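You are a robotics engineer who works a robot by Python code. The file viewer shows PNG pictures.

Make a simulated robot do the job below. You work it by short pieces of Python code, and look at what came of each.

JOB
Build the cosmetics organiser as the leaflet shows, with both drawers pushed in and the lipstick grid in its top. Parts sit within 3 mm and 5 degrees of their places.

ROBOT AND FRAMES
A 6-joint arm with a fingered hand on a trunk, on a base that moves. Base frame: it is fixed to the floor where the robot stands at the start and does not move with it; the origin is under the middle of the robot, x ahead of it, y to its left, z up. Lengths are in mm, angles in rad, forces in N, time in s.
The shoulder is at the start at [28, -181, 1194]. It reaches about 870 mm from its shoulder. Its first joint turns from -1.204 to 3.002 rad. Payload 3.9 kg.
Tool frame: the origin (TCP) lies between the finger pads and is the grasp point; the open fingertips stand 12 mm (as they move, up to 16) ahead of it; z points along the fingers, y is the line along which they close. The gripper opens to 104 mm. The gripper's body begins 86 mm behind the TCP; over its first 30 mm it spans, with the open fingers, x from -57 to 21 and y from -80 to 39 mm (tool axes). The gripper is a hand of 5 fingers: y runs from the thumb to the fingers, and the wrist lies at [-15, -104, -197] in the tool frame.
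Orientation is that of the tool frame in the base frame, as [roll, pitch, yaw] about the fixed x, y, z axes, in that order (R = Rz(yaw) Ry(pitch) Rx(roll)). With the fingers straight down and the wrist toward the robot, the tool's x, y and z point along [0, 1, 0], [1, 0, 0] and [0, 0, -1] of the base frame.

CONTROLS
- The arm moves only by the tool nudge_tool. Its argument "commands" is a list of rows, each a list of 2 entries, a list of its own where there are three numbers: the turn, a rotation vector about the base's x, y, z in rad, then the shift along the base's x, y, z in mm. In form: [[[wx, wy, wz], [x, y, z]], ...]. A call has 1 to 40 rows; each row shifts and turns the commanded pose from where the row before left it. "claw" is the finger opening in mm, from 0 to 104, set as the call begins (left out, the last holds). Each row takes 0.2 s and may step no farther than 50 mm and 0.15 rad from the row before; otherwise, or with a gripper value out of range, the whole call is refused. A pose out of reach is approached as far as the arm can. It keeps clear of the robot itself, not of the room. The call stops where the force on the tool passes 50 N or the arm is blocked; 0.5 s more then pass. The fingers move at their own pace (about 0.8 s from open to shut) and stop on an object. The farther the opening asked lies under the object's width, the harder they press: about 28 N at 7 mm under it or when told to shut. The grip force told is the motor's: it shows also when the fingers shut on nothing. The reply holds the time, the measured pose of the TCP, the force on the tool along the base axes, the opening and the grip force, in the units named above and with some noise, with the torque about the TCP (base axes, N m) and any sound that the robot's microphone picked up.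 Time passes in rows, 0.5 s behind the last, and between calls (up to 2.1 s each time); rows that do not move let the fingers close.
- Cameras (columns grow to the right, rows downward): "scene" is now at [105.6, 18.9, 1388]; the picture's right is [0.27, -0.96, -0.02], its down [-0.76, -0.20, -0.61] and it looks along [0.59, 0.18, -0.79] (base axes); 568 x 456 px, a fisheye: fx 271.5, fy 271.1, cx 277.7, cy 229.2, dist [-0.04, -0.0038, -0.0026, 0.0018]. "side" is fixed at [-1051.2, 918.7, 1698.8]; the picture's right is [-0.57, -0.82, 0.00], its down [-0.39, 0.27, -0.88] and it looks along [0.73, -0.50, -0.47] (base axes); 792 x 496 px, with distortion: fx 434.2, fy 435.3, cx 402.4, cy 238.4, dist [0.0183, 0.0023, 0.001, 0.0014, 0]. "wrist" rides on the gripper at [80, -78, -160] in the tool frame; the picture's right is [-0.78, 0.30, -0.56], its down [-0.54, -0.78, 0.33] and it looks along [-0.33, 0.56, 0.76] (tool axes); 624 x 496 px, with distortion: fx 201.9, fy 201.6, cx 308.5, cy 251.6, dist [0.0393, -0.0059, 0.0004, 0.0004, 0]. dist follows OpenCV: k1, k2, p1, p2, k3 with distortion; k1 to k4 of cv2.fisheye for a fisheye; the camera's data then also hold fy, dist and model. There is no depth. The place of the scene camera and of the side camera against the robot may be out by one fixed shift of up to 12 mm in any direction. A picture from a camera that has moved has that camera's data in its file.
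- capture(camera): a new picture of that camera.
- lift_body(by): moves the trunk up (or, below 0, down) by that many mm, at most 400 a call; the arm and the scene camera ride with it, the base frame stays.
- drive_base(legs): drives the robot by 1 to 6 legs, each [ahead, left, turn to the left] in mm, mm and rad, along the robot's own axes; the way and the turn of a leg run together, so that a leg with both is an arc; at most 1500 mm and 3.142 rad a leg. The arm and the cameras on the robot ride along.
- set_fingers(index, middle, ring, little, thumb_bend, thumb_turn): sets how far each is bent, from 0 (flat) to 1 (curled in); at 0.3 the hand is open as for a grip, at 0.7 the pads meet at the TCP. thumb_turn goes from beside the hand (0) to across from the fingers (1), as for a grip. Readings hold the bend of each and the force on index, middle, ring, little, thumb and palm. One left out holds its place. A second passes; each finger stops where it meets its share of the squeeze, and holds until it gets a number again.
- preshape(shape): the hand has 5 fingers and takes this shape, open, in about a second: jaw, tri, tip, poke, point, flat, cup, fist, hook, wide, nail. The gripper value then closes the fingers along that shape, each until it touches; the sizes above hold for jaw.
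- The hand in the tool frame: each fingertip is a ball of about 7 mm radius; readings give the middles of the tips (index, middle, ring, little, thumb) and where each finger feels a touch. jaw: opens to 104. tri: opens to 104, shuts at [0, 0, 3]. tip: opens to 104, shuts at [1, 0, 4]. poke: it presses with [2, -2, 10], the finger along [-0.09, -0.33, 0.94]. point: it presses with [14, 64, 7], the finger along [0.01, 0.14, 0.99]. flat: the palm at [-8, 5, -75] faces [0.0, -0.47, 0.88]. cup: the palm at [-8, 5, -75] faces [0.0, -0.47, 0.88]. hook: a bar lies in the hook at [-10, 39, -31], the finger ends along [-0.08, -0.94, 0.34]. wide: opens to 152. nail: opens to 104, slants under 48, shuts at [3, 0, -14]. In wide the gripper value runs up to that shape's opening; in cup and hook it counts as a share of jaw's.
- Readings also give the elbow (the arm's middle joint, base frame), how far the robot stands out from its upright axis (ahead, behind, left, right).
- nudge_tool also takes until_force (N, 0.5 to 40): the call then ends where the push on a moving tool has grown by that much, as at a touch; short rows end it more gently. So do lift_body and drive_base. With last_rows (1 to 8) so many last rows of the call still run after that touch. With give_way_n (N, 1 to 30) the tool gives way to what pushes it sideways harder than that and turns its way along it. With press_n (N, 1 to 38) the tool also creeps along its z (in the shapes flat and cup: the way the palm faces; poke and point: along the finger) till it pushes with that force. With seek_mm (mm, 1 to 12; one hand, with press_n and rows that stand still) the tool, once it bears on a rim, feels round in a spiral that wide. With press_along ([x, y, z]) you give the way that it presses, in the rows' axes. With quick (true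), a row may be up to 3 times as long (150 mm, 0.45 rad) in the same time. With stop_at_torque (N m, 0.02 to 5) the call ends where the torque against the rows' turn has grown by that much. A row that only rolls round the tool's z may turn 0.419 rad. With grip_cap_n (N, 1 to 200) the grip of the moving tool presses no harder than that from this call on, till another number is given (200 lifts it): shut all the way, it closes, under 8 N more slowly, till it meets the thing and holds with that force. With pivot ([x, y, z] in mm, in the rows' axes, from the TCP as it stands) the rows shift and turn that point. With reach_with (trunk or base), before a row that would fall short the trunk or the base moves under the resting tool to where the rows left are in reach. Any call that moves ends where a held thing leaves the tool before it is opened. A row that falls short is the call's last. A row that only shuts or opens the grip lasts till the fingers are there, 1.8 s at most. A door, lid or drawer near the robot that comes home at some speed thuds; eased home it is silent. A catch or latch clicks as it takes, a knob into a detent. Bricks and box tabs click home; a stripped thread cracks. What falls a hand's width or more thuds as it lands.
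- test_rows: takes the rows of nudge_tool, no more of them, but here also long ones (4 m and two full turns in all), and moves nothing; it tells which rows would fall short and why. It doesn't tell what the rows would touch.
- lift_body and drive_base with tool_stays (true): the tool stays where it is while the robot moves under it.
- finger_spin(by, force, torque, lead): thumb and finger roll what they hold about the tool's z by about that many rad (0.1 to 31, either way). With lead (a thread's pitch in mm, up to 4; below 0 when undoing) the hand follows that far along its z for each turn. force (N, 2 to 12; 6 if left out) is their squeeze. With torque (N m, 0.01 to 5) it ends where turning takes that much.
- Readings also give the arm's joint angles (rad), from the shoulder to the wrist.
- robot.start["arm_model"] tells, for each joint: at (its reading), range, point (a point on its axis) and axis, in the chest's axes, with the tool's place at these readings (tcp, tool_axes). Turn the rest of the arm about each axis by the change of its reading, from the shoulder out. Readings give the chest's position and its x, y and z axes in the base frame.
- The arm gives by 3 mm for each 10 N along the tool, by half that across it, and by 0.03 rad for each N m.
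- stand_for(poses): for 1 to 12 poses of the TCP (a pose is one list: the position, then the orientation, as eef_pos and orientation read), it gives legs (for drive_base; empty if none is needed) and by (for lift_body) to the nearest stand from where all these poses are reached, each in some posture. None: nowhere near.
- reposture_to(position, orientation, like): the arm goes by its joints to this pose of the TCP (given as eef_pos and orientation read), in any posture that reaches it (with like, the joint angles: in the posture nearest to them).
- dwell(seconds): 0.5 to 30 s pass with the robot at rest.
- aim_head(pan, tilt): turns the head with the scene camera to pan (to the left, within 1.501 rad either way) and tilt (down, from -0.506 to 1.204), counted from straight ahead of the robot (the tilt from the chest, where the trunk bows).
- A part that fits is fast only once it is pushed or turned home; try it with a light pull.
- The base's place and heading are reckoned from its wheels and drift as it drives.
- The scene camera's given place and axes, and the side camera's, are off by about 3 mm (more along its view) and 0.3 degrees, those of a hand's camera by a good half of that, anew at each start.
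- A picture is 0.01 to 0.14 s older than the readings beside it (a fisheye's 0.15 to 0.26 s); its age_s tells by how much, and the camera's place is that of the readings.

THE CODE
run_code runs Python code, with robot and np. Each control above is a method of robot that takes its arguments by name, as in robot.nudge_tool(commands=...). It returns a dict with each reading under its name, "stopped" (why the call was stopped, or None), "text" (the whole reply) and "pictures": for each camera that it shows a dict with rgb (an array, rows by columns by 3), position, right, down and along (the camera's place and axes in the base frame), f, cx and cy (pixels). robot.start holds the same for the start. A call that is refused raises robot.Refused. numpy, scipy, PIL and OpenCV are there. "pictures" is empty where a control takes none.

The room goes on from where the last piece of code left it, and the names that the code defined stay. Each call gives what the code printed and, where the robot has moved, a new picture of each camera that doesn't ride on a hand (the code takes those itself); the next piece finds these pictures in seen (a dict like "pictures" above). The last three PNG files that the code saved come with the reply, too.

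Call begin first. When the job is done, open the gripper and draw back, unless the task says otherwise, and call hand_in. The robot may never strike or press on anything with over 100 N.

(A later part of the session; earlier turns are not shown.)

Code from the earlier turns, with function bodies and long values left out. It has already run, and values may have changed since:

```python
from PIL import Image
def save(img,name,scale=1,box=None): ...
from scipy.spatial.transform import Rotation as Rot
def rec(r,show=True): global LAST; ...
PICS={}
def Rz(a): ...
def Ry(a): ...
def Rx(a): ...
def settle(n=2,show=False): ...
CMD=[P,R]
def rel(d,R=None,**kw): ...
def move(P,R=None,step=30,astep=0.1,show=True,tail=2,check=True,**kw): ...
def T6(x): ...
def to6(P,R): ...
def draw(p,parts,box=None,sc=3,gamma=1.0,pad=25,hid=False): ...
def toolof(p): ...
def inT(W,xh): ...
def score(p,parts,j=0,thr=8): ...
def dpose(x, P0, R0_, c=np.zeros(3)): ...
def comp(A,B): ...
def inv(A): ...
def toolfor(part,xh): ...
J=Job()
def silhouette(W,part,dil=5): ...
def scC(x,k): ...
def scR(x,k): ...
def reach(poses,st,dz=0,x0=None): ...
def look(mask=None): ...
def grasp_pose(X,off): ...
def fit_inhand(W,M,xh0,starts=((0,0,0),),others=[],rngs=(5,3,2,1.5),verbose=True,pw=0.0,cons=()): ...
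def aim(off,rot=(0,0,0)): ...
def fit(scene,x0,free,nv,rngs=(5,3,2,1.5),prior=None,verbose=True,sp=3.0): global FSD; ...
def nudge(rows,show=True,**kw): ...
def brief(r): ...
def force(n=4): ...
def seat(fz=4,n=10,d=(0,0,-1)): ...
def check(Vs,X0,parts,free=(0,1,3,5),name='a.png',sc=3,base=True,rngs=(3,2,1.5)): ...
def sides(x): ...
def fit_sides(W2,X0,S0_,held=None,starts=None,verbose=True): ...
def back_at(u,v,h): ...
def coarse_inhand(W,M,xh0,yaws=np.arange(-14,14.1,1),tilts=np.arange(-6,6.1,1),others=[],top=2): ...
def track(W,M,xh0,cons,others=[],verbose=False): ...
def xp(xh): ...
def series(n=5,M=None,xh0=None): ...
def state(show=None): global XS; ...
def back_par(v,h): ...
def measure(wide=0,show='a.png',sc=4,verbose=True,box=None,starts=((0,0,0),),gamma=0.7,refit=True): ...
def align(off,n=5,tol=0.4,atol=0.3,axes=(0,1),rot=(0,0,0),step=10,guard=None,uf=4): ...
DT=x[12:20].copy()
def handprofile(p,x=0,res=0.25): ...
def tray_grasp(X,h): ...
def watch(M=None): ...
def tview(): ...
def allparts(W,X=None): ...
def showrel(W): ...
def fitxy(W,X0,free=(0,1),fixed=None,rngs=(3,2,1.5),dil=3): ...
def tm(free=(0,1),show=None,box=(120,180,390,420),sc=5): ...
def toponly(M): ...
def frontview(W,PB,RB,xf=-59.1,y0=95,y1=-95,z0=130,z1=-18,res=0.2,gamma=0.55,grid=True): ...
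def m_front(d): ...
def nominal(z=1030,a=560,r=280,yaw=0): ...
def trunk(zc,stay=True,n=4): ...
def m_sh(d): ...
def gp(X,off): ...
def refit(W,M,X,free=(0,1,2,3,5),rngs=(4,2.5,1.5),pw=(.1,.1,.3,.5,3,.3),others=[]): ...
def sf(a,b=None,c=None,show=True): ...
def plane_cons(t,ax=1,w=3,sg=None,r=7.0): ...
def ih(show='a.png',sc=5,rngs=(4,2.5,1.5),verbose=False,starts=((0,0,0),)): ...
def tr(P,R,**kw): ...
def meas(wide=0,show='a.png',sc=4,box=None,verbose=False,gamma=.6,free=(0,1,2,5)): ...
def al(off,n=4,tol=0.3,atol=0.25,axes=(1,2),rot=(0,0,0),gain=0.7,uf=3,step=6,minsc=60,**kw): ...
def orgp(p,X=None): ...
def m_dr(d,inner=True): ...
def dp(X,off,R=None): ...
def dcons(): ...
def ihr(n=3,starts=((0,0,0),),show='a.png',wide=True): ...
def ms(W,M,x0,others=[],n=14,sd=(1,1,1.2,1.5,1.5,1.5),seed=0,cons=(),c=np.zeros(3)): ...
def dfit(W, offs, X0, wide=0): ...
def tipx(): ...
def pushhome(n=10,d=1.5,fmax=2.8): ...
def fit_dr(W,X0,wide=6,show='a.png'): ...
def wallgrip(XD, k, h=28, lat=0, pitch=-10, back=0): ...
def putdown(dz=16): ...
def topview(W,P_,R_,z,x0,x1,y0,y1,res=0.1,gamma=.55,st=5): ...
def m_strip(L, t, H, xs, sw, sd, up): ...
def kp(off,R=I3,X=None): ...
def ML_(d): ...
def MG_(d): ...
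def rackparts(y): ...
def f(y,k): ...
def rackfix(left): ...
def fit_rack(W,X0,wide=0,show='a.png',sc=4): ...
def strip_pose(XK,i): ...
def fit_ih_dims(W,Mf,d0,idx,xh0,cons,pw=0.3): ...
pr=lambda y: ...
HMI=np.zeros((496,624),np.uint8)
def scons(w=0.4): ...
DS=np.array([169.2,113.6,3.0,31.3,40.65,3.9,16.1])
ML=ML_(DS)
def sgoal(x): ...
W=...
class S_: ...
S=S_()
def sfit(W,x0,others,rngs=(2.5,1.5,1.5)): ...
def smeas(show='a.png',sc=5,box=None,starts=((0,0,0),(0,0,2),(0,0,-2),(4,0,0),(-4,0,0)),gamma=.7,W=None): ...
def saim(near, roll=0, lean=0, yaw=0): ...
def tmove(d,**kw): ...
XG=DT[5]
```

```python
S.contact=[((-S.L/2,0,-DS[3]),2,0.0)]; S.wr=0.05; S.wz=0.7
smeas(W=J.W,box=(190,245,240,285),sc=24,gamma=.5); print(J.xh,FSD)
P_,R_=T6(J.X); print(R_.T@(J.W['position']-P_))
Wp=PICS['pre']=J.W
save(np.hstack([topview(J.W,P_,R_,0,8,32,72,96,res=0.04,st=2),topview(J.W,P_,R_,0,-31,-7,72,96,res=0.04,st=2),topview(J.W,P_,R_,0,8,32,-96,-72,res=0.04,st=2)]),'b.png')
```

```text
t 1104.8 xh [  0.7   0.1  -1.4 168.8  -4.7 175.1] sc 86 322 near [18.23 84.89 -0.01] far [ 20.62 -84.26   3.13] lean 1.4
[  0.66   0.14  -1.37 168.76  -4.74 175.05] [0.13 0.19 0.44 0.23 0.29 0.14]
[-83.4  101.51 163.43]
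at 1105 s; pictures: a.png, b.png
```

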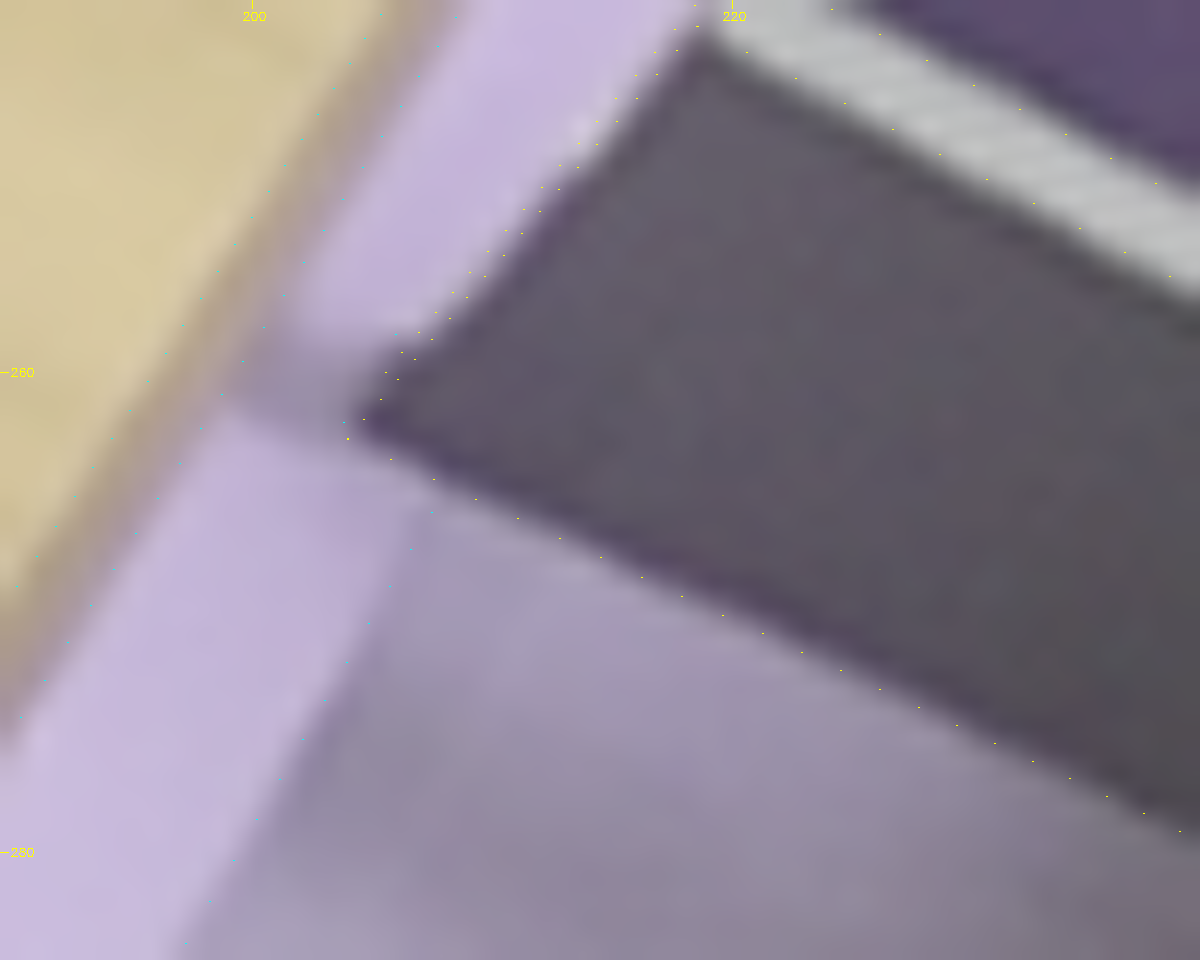

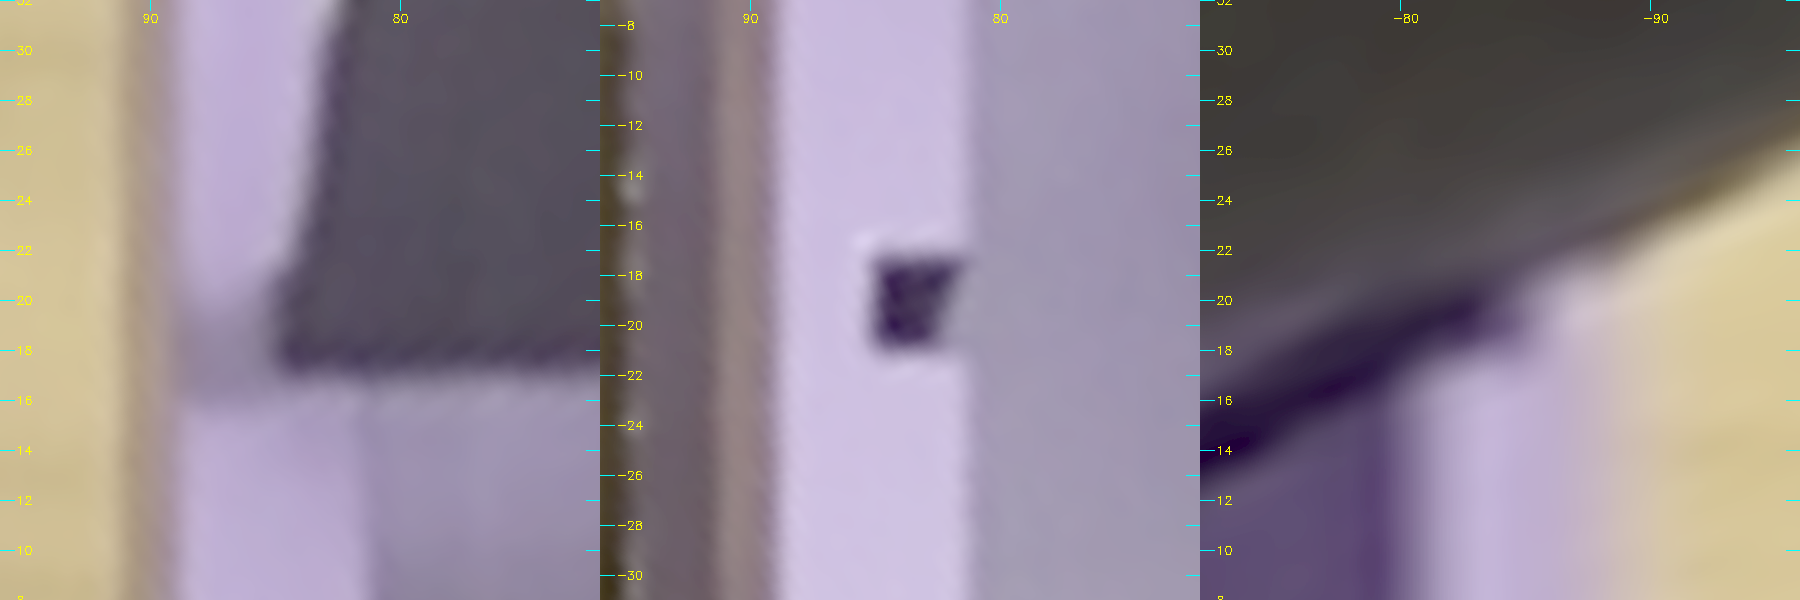

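```python
S.contact=[]; S.z0=J.xh[2]; S.r0=J.xh[4]; S.wz=1.5; S.wr=0.8
tmove([0,0,3]); smeas(show=None)
move(*saim((XG+0.15,83.0,2.0),roll=3.5),step=2,astep=0.02,until_force=3,tail=2,show=False); smeas(show=None)
def hover(x,y,z,n=5,tol=0.25):
    for i in range(n):
        e=np.array([x,y,z])-S.A
        if abs(e[0])<tol and abs(e[1])<0.9 and abs(e[2])<1.2: return True
        tmove(e*[0.7,0.7,0.8]); smeas(show=None)
    return False
print(hover(XG+0.15,83.0,1.8))
tmove([0,0,-3.2-S.A[2]],step=2); S.wr=0.3; smeas(box=(180,225,380,350),sc=7); S.wr=0.8
```

```text
t 1105.8 xh [  0.7   0.1  -1.4 169.   -4.2 174.4] sc 85 320 near [17.62 84.88  1.44] far [ 21.6  -84.19   6.66] lean 1.6
t 1107.0 xh [  0.7   0.1  -1.3 168.9  -3.9 174.5] sc 84 348 near [18.92 82.88  1.66] far [ 19.41 -85.96  12.61] lean -0.2
t 1107.8 xh [  0.6  -0.2  -1.5 168.9  -3.6 175.2] sc 89 349 near [19.76 83.    1.78] far [ 18.08 -85.81  13.18] lean -0.1
t 1108.7 xh [  0.6  -0.4  -1.5 170.3  -3.4 176.6] sc 91 346 near [22.48 82.98  1.87] far [ 16.66 -85.75  13.11] lean 1.5
t 1109.7 xh [  0.6  -0.3  -1.5 170.3  -3.3 176.6] sc 94 345 near [20.74 82.96  2.22] far [ 14.77 -85.74  13.69] lean 1.5
t 1110.5 xh [  0.7  -0.3  -1.4 170.3  -3.1 176.7] sc 95 344 near [19.92 82.25  1.34] far [ 13.76 -86.42  13.26] lean 1.4
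t 1111.2 xh [  0.7  -0.3  -1.4 170.3  -3.2 176.7] sc 95 349 near [19.05 82.8   1.53] far [ 12.83 -85.86  13.52] lean 1.4
False
t 1112.5 xh [  0.6  -0.2  -1.3 170.4  -3.  176.8] sc 93 347 near [19.95 83.65 -3.2 ] far [ 13.25 -84.97   9.15] lean 1.6
at 1112 s; pictures: scene, side, a.png
```

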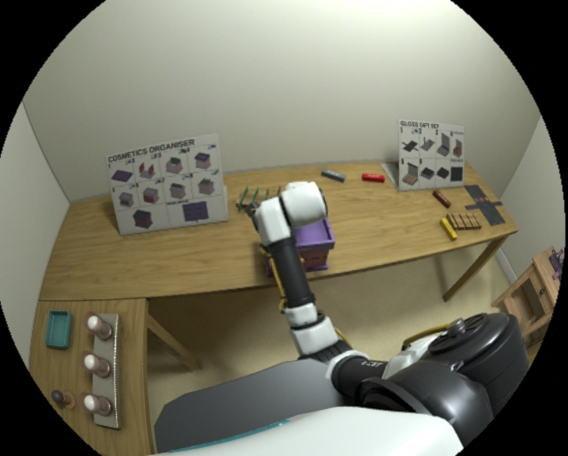

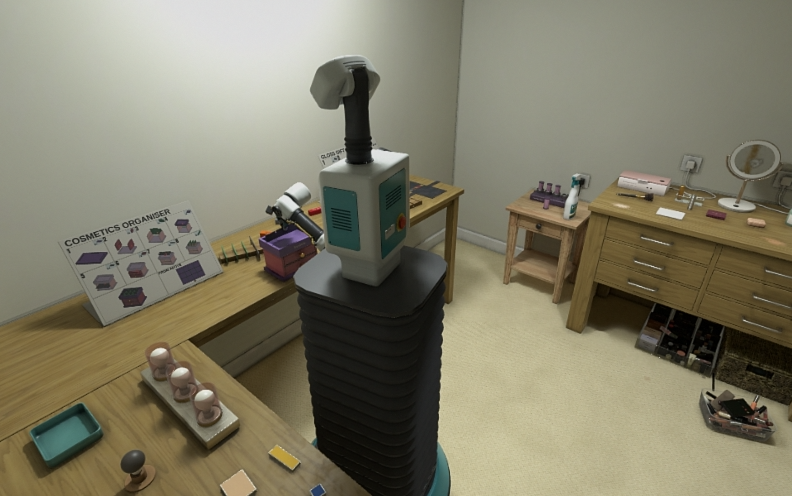

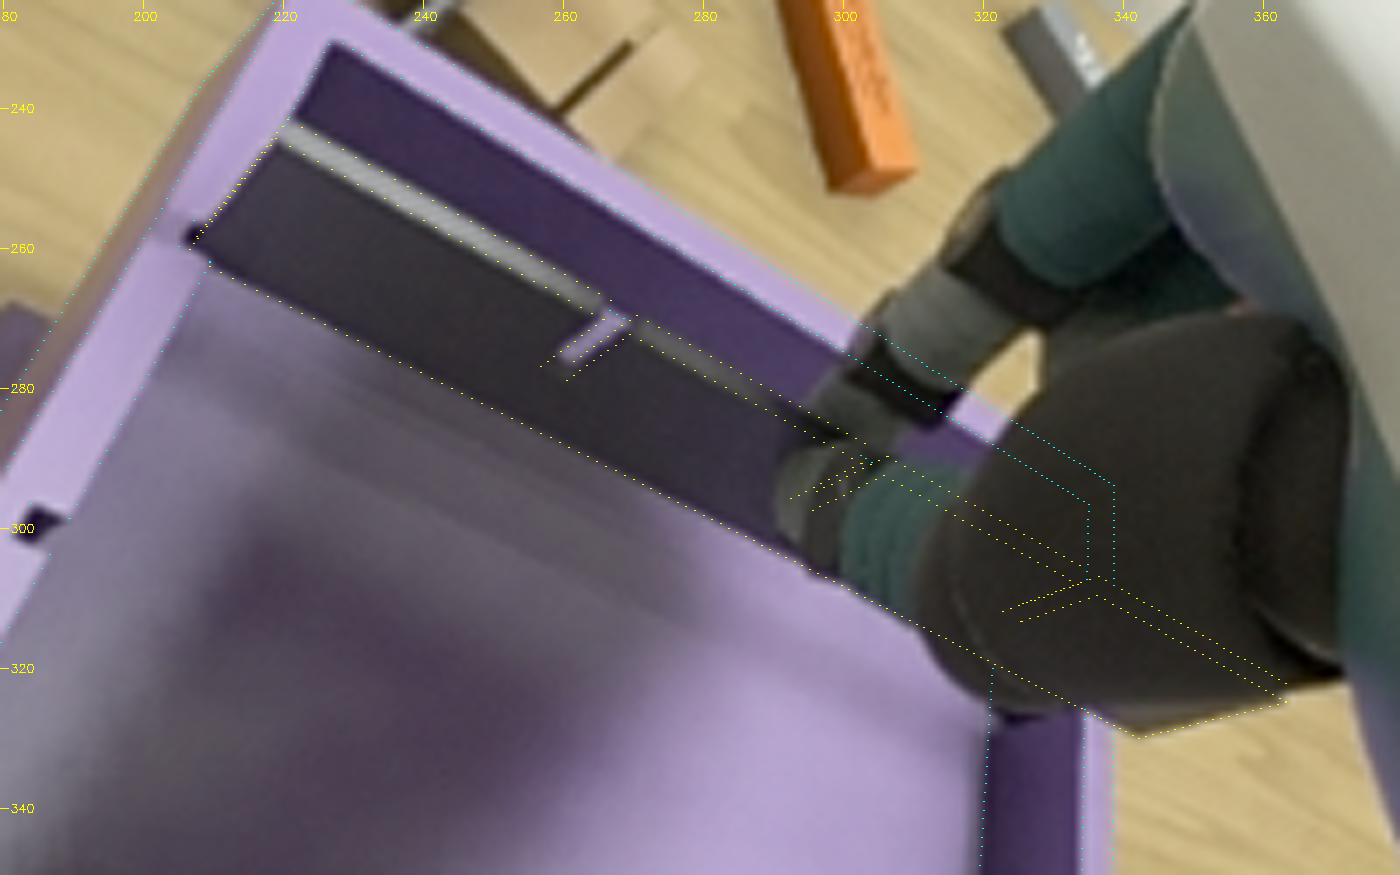

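```python
tmove([0,0,-3.5]); smeas(show=None)
rel(Rz(J.X[5])@[(XG-S.B[0])/2,0,-2.5],Rz(5)@CMD[1],step=1.5,astep=0.03,until_force=3,show=False)
S.wr=0.3; S.wz=0.8
smeas(box=(180,225,380,350),sc=7,starts=((0,0,0),(0,0,2),(0,0,4),(0,0,-2)))
```

```text
t 1113.5 xh [  0.6  -0.4  -1.4 170.6  -3.4 176.8] sc 76 336 near [19.78 83.32 -6.53] far [ 13.25 -85.39   4.66] lean 1.8
t 1115.0 xh [   1.    -3.4   -0.7  172.7   -3.3 -179.9] sc 98 326 near [19.09 84.52 -9.25] far [ 16.65 -84.42  -0.12] lean 4.1
at 1115 s; pictures: scene, side, a.png
```

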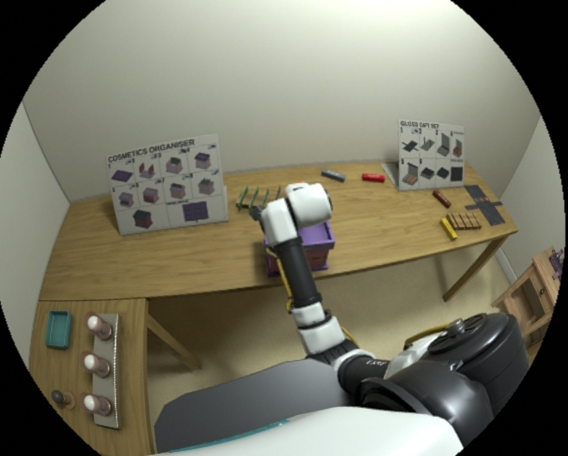

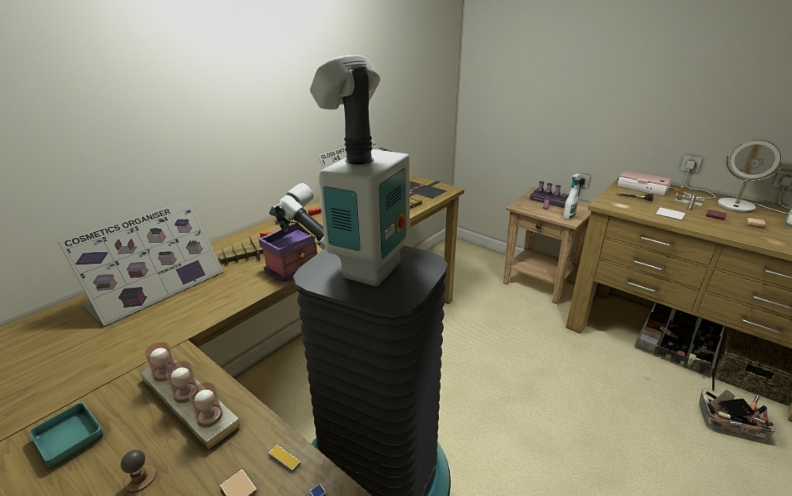

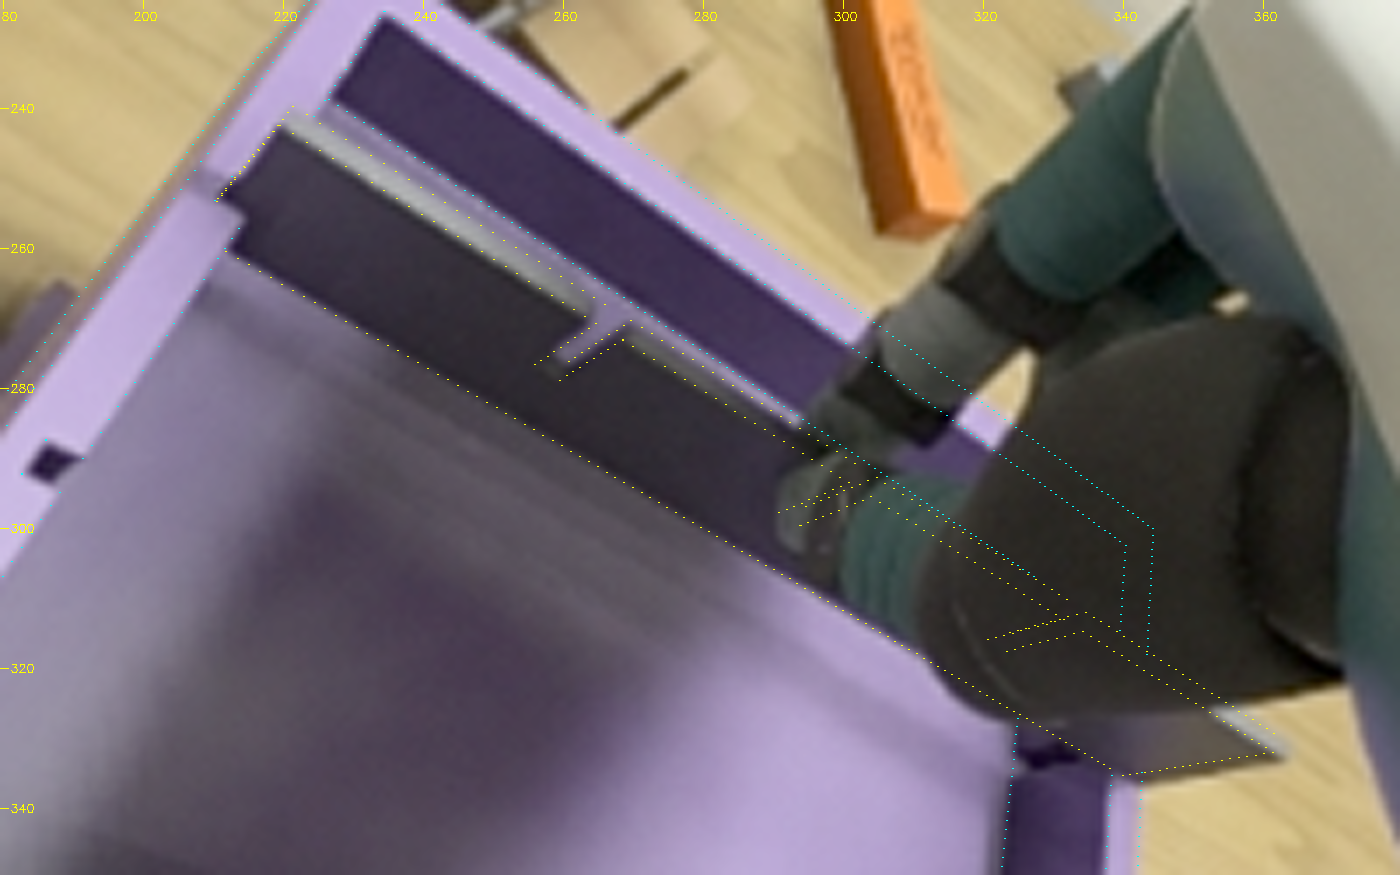

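```python
def smulti(W=None,n=14,sd=(0.4,0.8,1.5,2.5,1,1),**kw):
    if W is None: W=look(J.mask)
    smeas(W=W,show=None) if kw.pop('pre',True) else None
    oth=[(*m,*comp(T6(J.X),o)) for m,o in J.fixed]; rg=np.random.default_rng(2); res=[]
    for i in range(n):
        d=rg.normal(size=6)*np.array(sd)*(i>0); d[1]+=d[2]*0.47
        x,s_=sfit(W,to6(*dpose(d,*T6(J.xh))),oth); x,s_=sfit(W,x,oth,rngs=(1.5,)); res.append((s_,x))
    res.sort(key=lambda r:-r[0]); print([round(r[0]) for r in res]); J.xh=res[0][1]
    smeas(W=W,starts=((0,0,0),),**kw)
S.wr=0.2; S.wz=0.3
smulti(J.W,box=(180,225,380,350),sc=7)
```

```text
t 1115.0 xh [   1.1   -3.7   -1.6  172.6   -1.5 -179.1] sc 114 313 near [ 20.13  83.61 -10.72] far [ 14.4  -84.93   3.1 ] lean 4.1
[114, 114, 114, 114, 114, 114, 114, 114, 114, 100, 100, 93, 93, 93]
t 1115.0 xh [   1.1   -3.7   -1.7  172.6   -1.5 -179.1] sc 114 319 near [ 20.12  83.62 -10.73] far [ 14.4  -84.92   3.12] lean 4.1
at 1115 s; pictures: a.png
```

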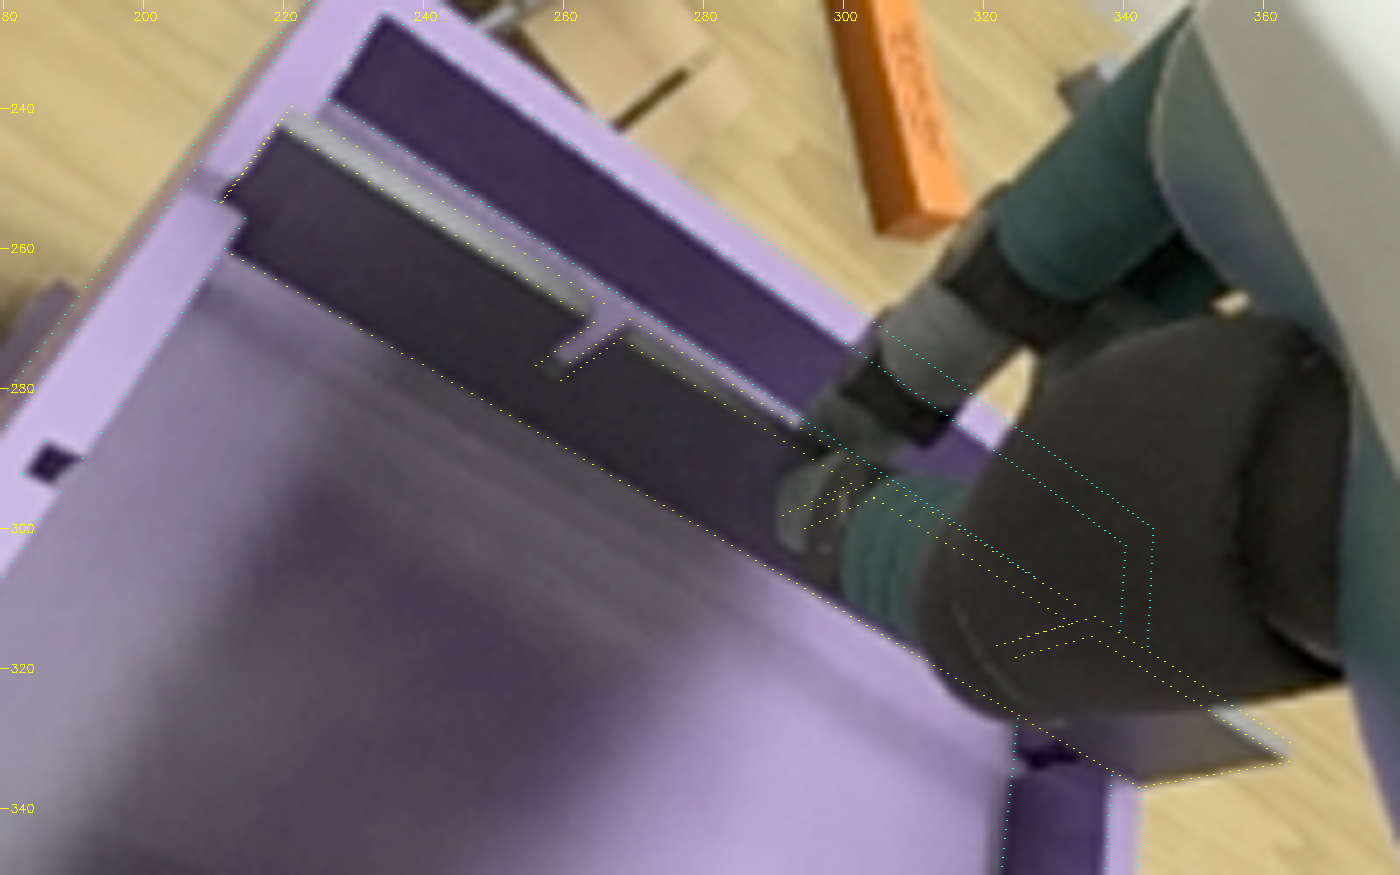

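```python
S.r0=J.xh[4]; S.z0=J.xh[2]; S.wr=0.25; S.wz=0.4
rel(Rz(J.X[5])@[3.8,0.3,-0.5],Rz(J.X[5])@Ry(3)@Rz(-J.X[5])@CMD[1],step=1.5,astep=0.03,until_force=3,show=False); smeas(show=None)
def lever(xg,yg=-84.6,z=1.8,n=6,tol=0.35):
    for i in range(n):
        e=np.array([xg,yg,z])-S.B
        if abs(e[0])<tol and abs(e[1])<0.45 and abs(e[2])<1.2: return True
        tmove(np.clip(e*[0.42,0.7,0.7],-3,3)); smeas(show=None)
    return False
print(lever(XG,-84.3)); smeas(W=J.W,box=(180,225,380,350),sc=7)
```

```text
t 1116.5 xh [  1.6  -3.4  -1.8 171.9  -0.4 178.8] sc 99 331 near [ 18.78  83.49 -13.4 ] far [ 20.67 -84.73   4.71] lean 0.1
t 1117.5 xh [  1.1  -2.9  -1.8 171.9   0.9 178.4] sc 88 351 near [ 18.83  81.23 -17.33] far [ 21.46 -86.52   4.61] lean 0.1
t 1118.5 xh [  0.9  -3.1  -1.8 171.9   0.  179.7] sc 103 361 near [ 18.82  83.28 -17.64] far [ 17.74 -84.82   1.59] lean 0.2
t 1119.3 xh [  0.8  -3.1  -1.7 171.8   0.2 179.6] sc 102 354 near [ 18.9   83.12 -17.79] far [ 17.96 -84.94   1.76] lean 0.2
t 1120.2 xh [  1.   -3.   -1.5 171.8   0.4 178.8] sc 92 355 near [ 19.    83.05 -18.06] far [ 20.32 -84.88   2.58] lean 0.1
t 1121.0 xh [  0.7  -3.   -1.6 171.9   0.8 179.2] sc 95 355 near [ 19.03  82.96 -18.06] far [ 18.81 -84.83   3.74] lean 0.3
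t 1121.8 xh [  0.5  -3.   -1.6 171.8  -0.1 179.5] sc 98 354 near [ 19.06  83.18 -18.36] far [ 18.81 -84.97   0.49] lean 0.1
False
t 1121.8 xh [  0.5  -2.9  -1.5 171.8  -0.1 179.5] sc 98 355 near [ 19.08  83.17 -18.4 ] far [ 18.81 -84.97   0.49] lean 0.1
at 1122 s; pictures: scene, side, a.png
```

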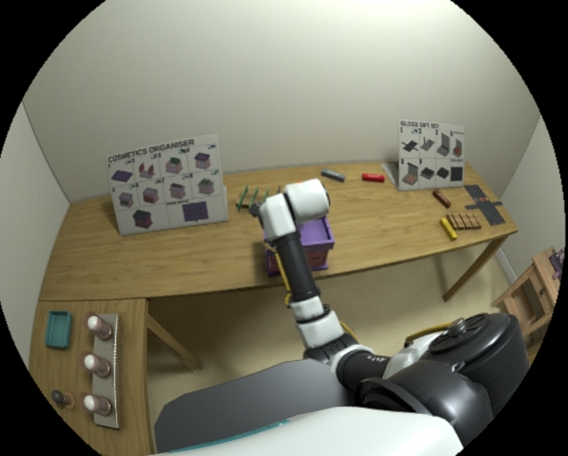

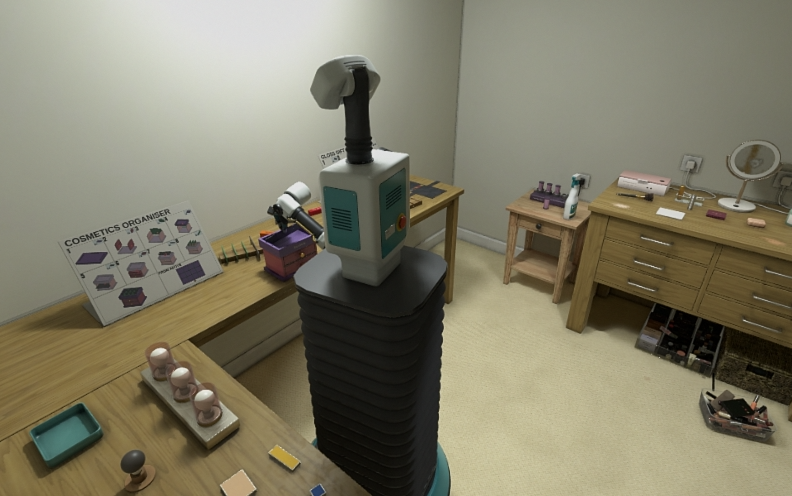

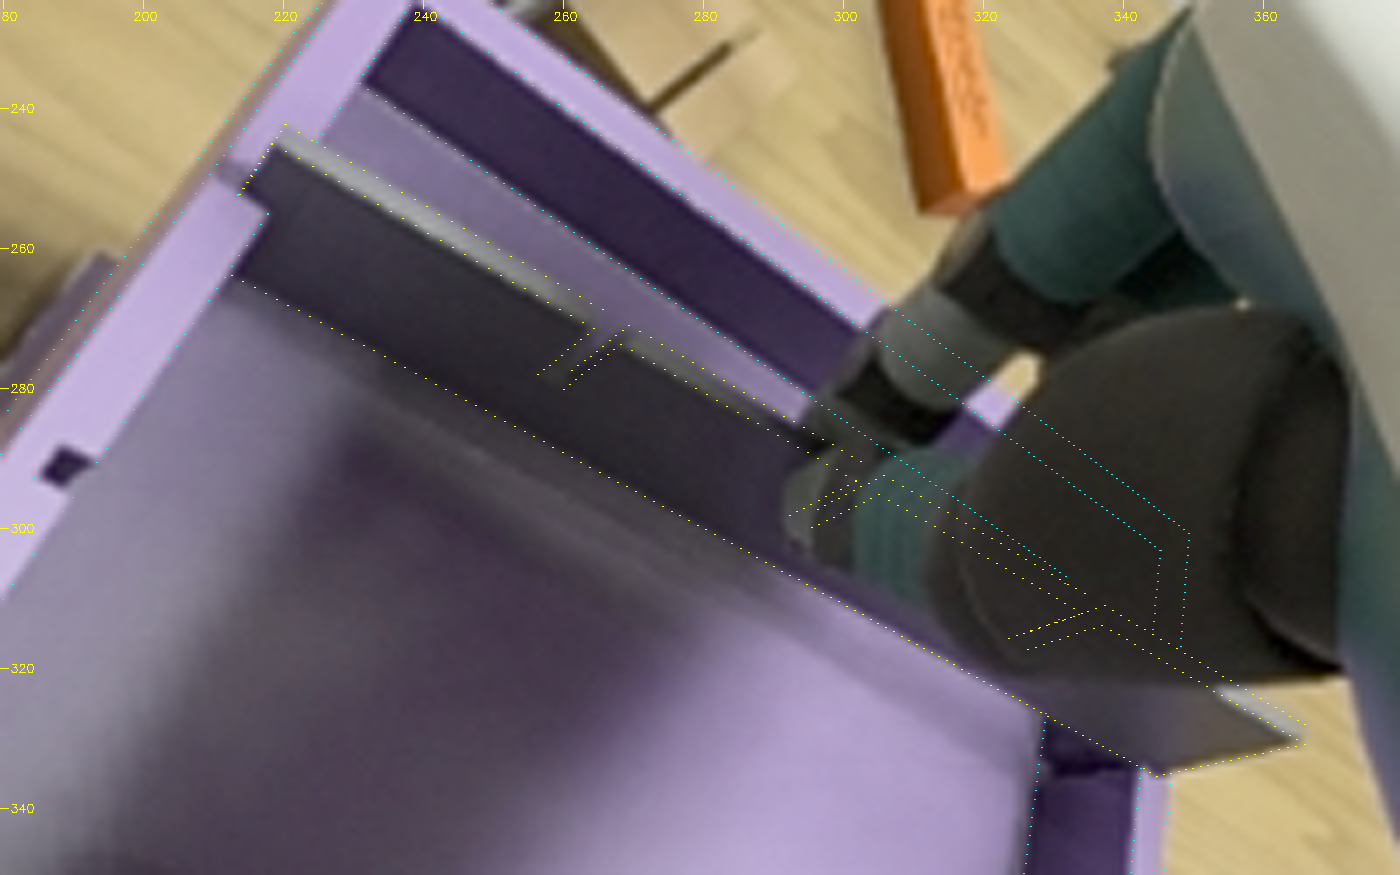

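```python
import inspect
smeas(box=(180,225,380,350),sc=7); Image.fromarray(J.W['rgb']).resize((1248,992),Image.LANCZOS).save('b.png'); print(force(), S.contact, LAST['gripper'] if 'gripper' in LAST else LAST.keys())
```

```text
t 1121.8 xh [  0.5  -3.   -1.6 171.8  -0.1 179.5] sc 100 358 near [ 19.08  83.18 -18.38] far [ 18.8  -84.97   0.5 ] lean 0.2
[ 0.4  -1.47  0.1 ] [] dict_keys(['stopped', 'text', 'clock', 'eef_pos', 'orientation', 'force', 'mean force', 'moment', 'finger_gap', 'grasp_force', 'shape', 'bend', 'finger forces', 'fingertips', 'touch', 'joint angles', 'elbow', "joints allow a turn about the tool's z of", 'trunk travel left (down, up)', 'robot x, y, heading', 'stands out', 'chest position', 'chest axes', 'head pan, tilt', 'pictures'])
at 1123 s; pictures: scene, side, a.png, b.png
```

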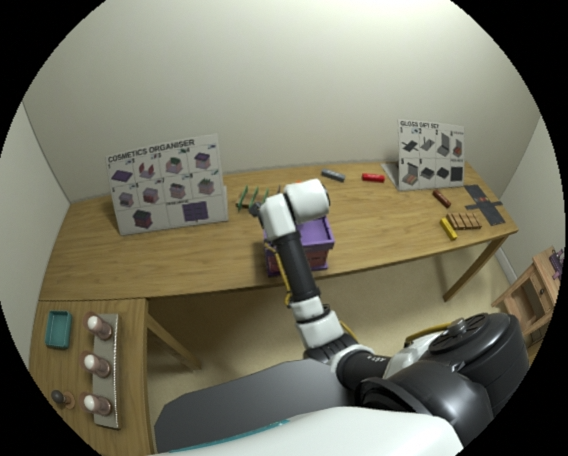

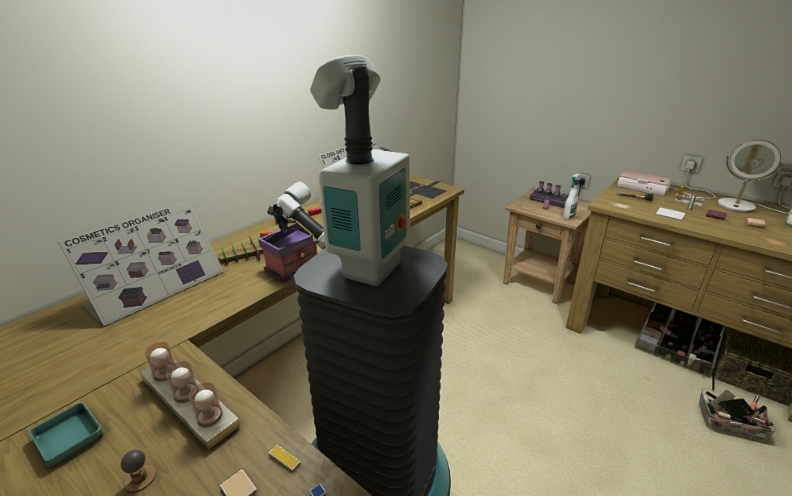

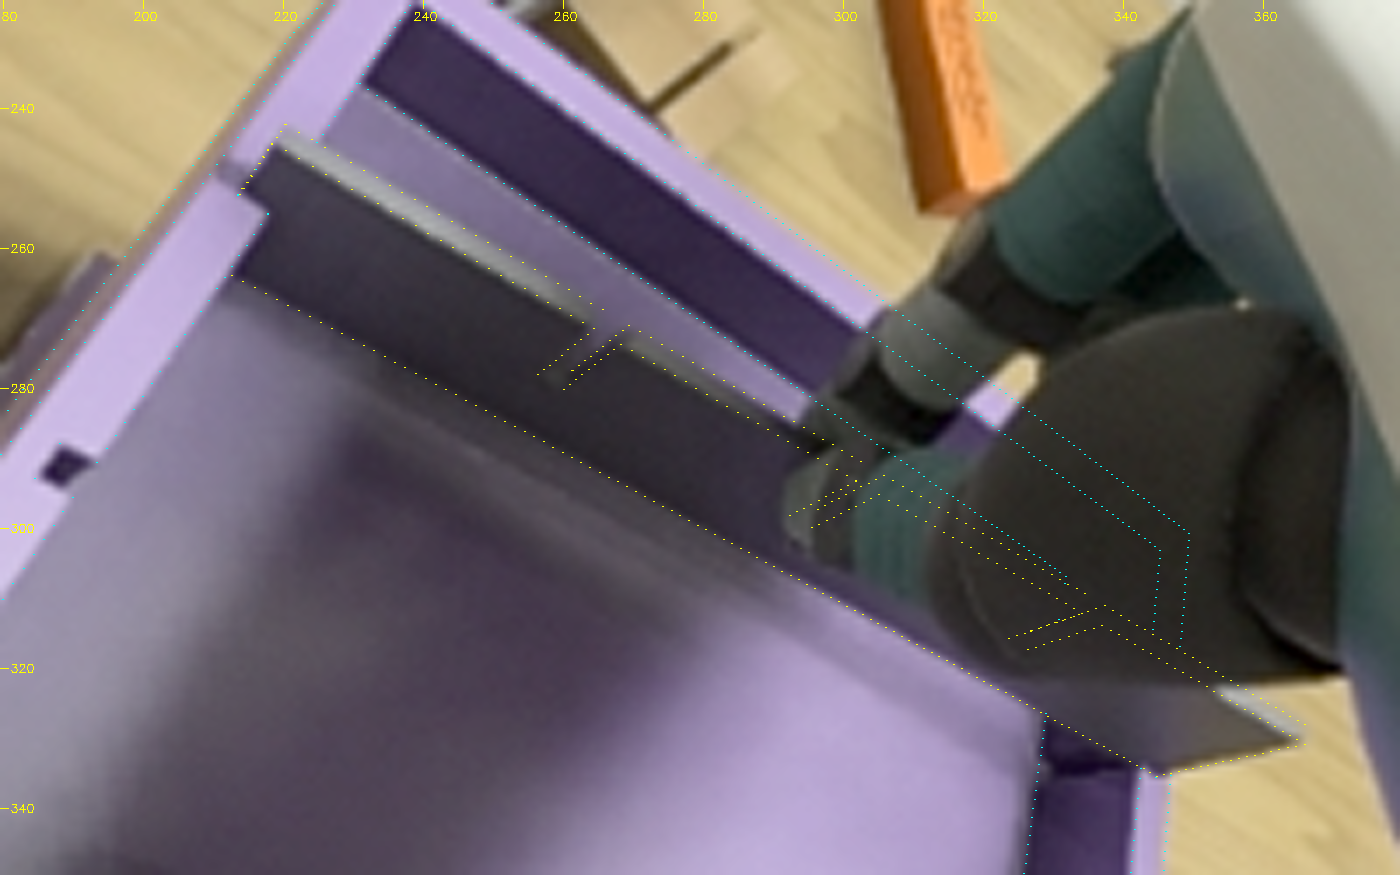

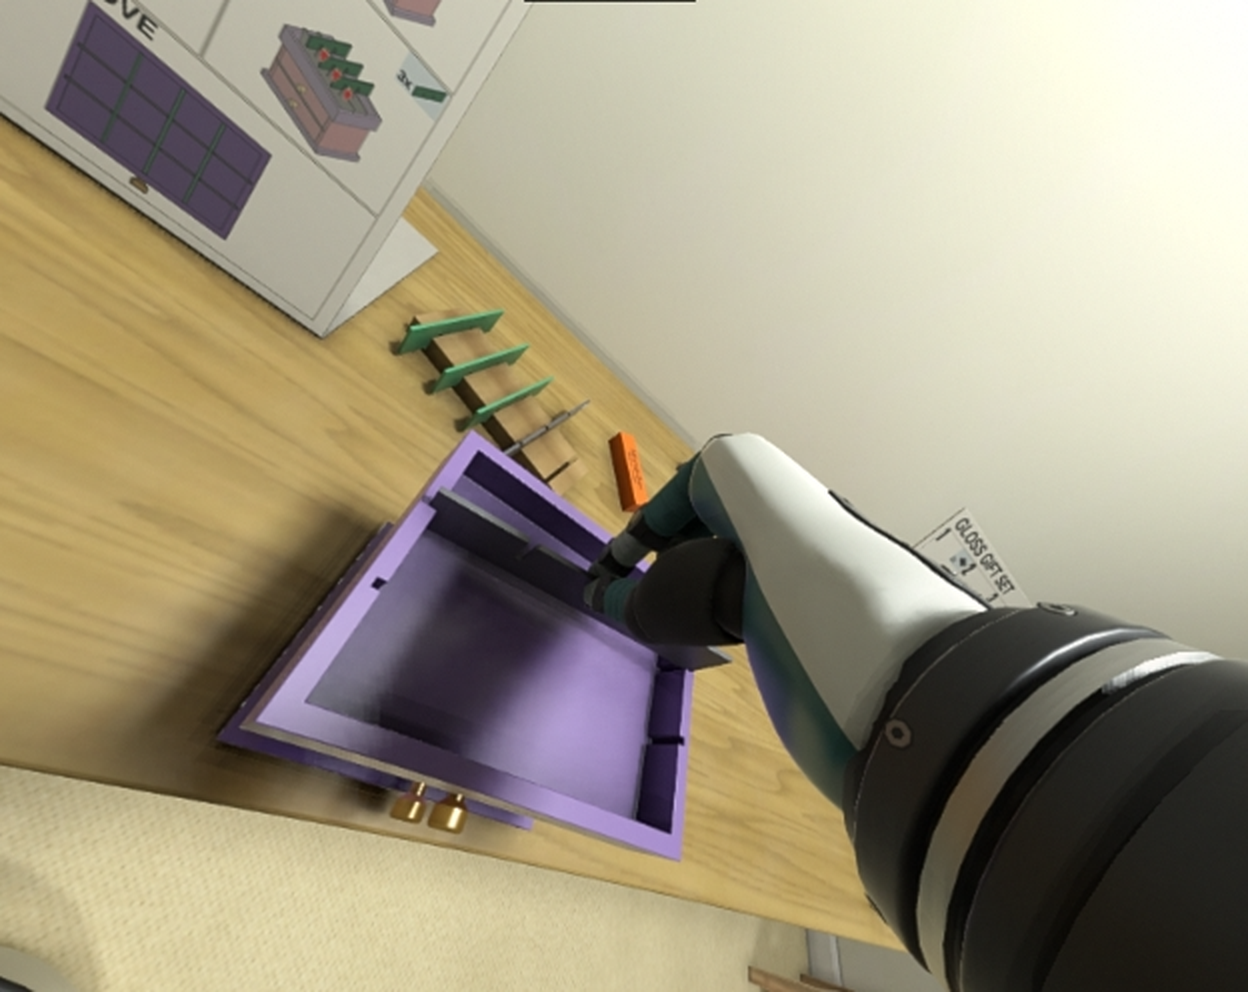

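```python
P,R=saim((19.3,84.2,-8.5),roll=3.5,lean=0,yaw=0)
print(P-CMD[0], np.degrees(Rot.from_matrix(R@CMD[1].T).as_rotvec()))
r=move(P,R,step=1.5,astep=0.015,show=False,until_force=3); print(r['stopped'])
smeas(box=(180,225,380,350),sc=7)
```

```text
[ 0.5  -0.86  5.7 ] [2.89 0.32 0.08]
None
t 1124.0 xh [  1.2  -3.1  -1.3 172.4   3.  178.2] sc 94 292 near [ 19.48  83.35 -14.96] far [ 21.58 -84.6    5.46] lean 0.9
at 1124 s; pictures: scene, side, a.png
```

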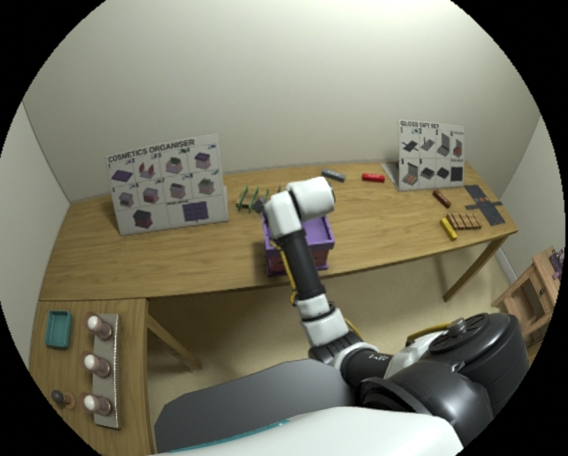

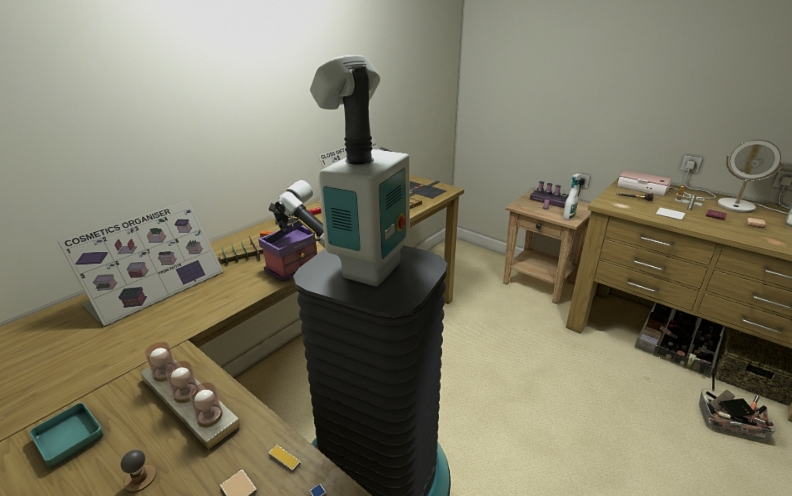

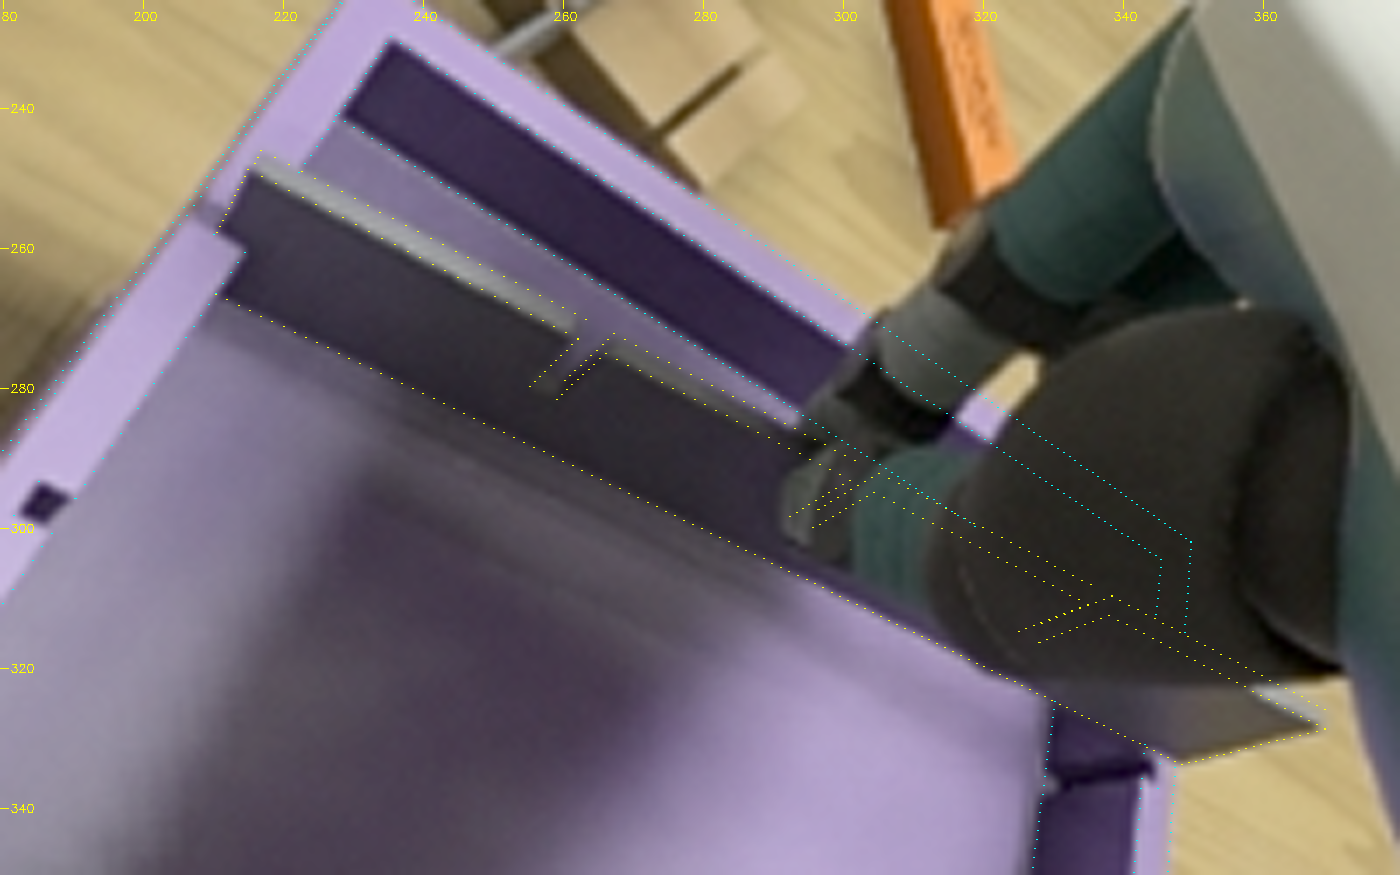

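```python
print(force())
tmove((-1.0,0.0,-1.0)); smeas(show=None); print(force())
lever(19.25,-84.6,2.0,n=3,tol=0.35)
smeas(box=(180,225,380,350),sc=7); print(force())
```

```text
[0.2  0.67 0.5 ]
t 1125.7 xh [  1.   -3.   -1.2 172.5   2.3 178.8] sc 93 317 near [ 19.5   83.52 -14.75] far [ 19.96 -84.7    3.42] lean 0.9
[ 0.08 -0.44 -0.3 ]
t 1127.4 xh [  0.9  -3.1  -1.5 172.4   1.8 178.8] sc 100 309 near [ 19.27  83.83 -14.4 ] far [ 20.03 -84.55   2.28] lean 0.8
t 1128.2 xh [  0.8  -3.2  -1.6 172.7   1.5 179.4] sc 101 315 near [ 19.3   83.96 -14.37] far [ 18.27 -84.52   1.21] lean 1.2
t 1129.0 xh [  0.8  -2.9  -1.1 172.6   2.1 179.4] sc 96 319 near [ 19.79  83.61 -15.22] far [ 18.44 -84.72   1.93] lean 1.1
t 1129.0 xh [  0.8  -2.9  -1.  172.6   2.1 179.4] sc 96 321 near [ 19.79  83.58 -15.24] far [ 18.45 -84.74   1.92] lean 1.1
[-0.05 -1.24  0.6 ]
at 1130 s; pictures: scene, side, a.png
```

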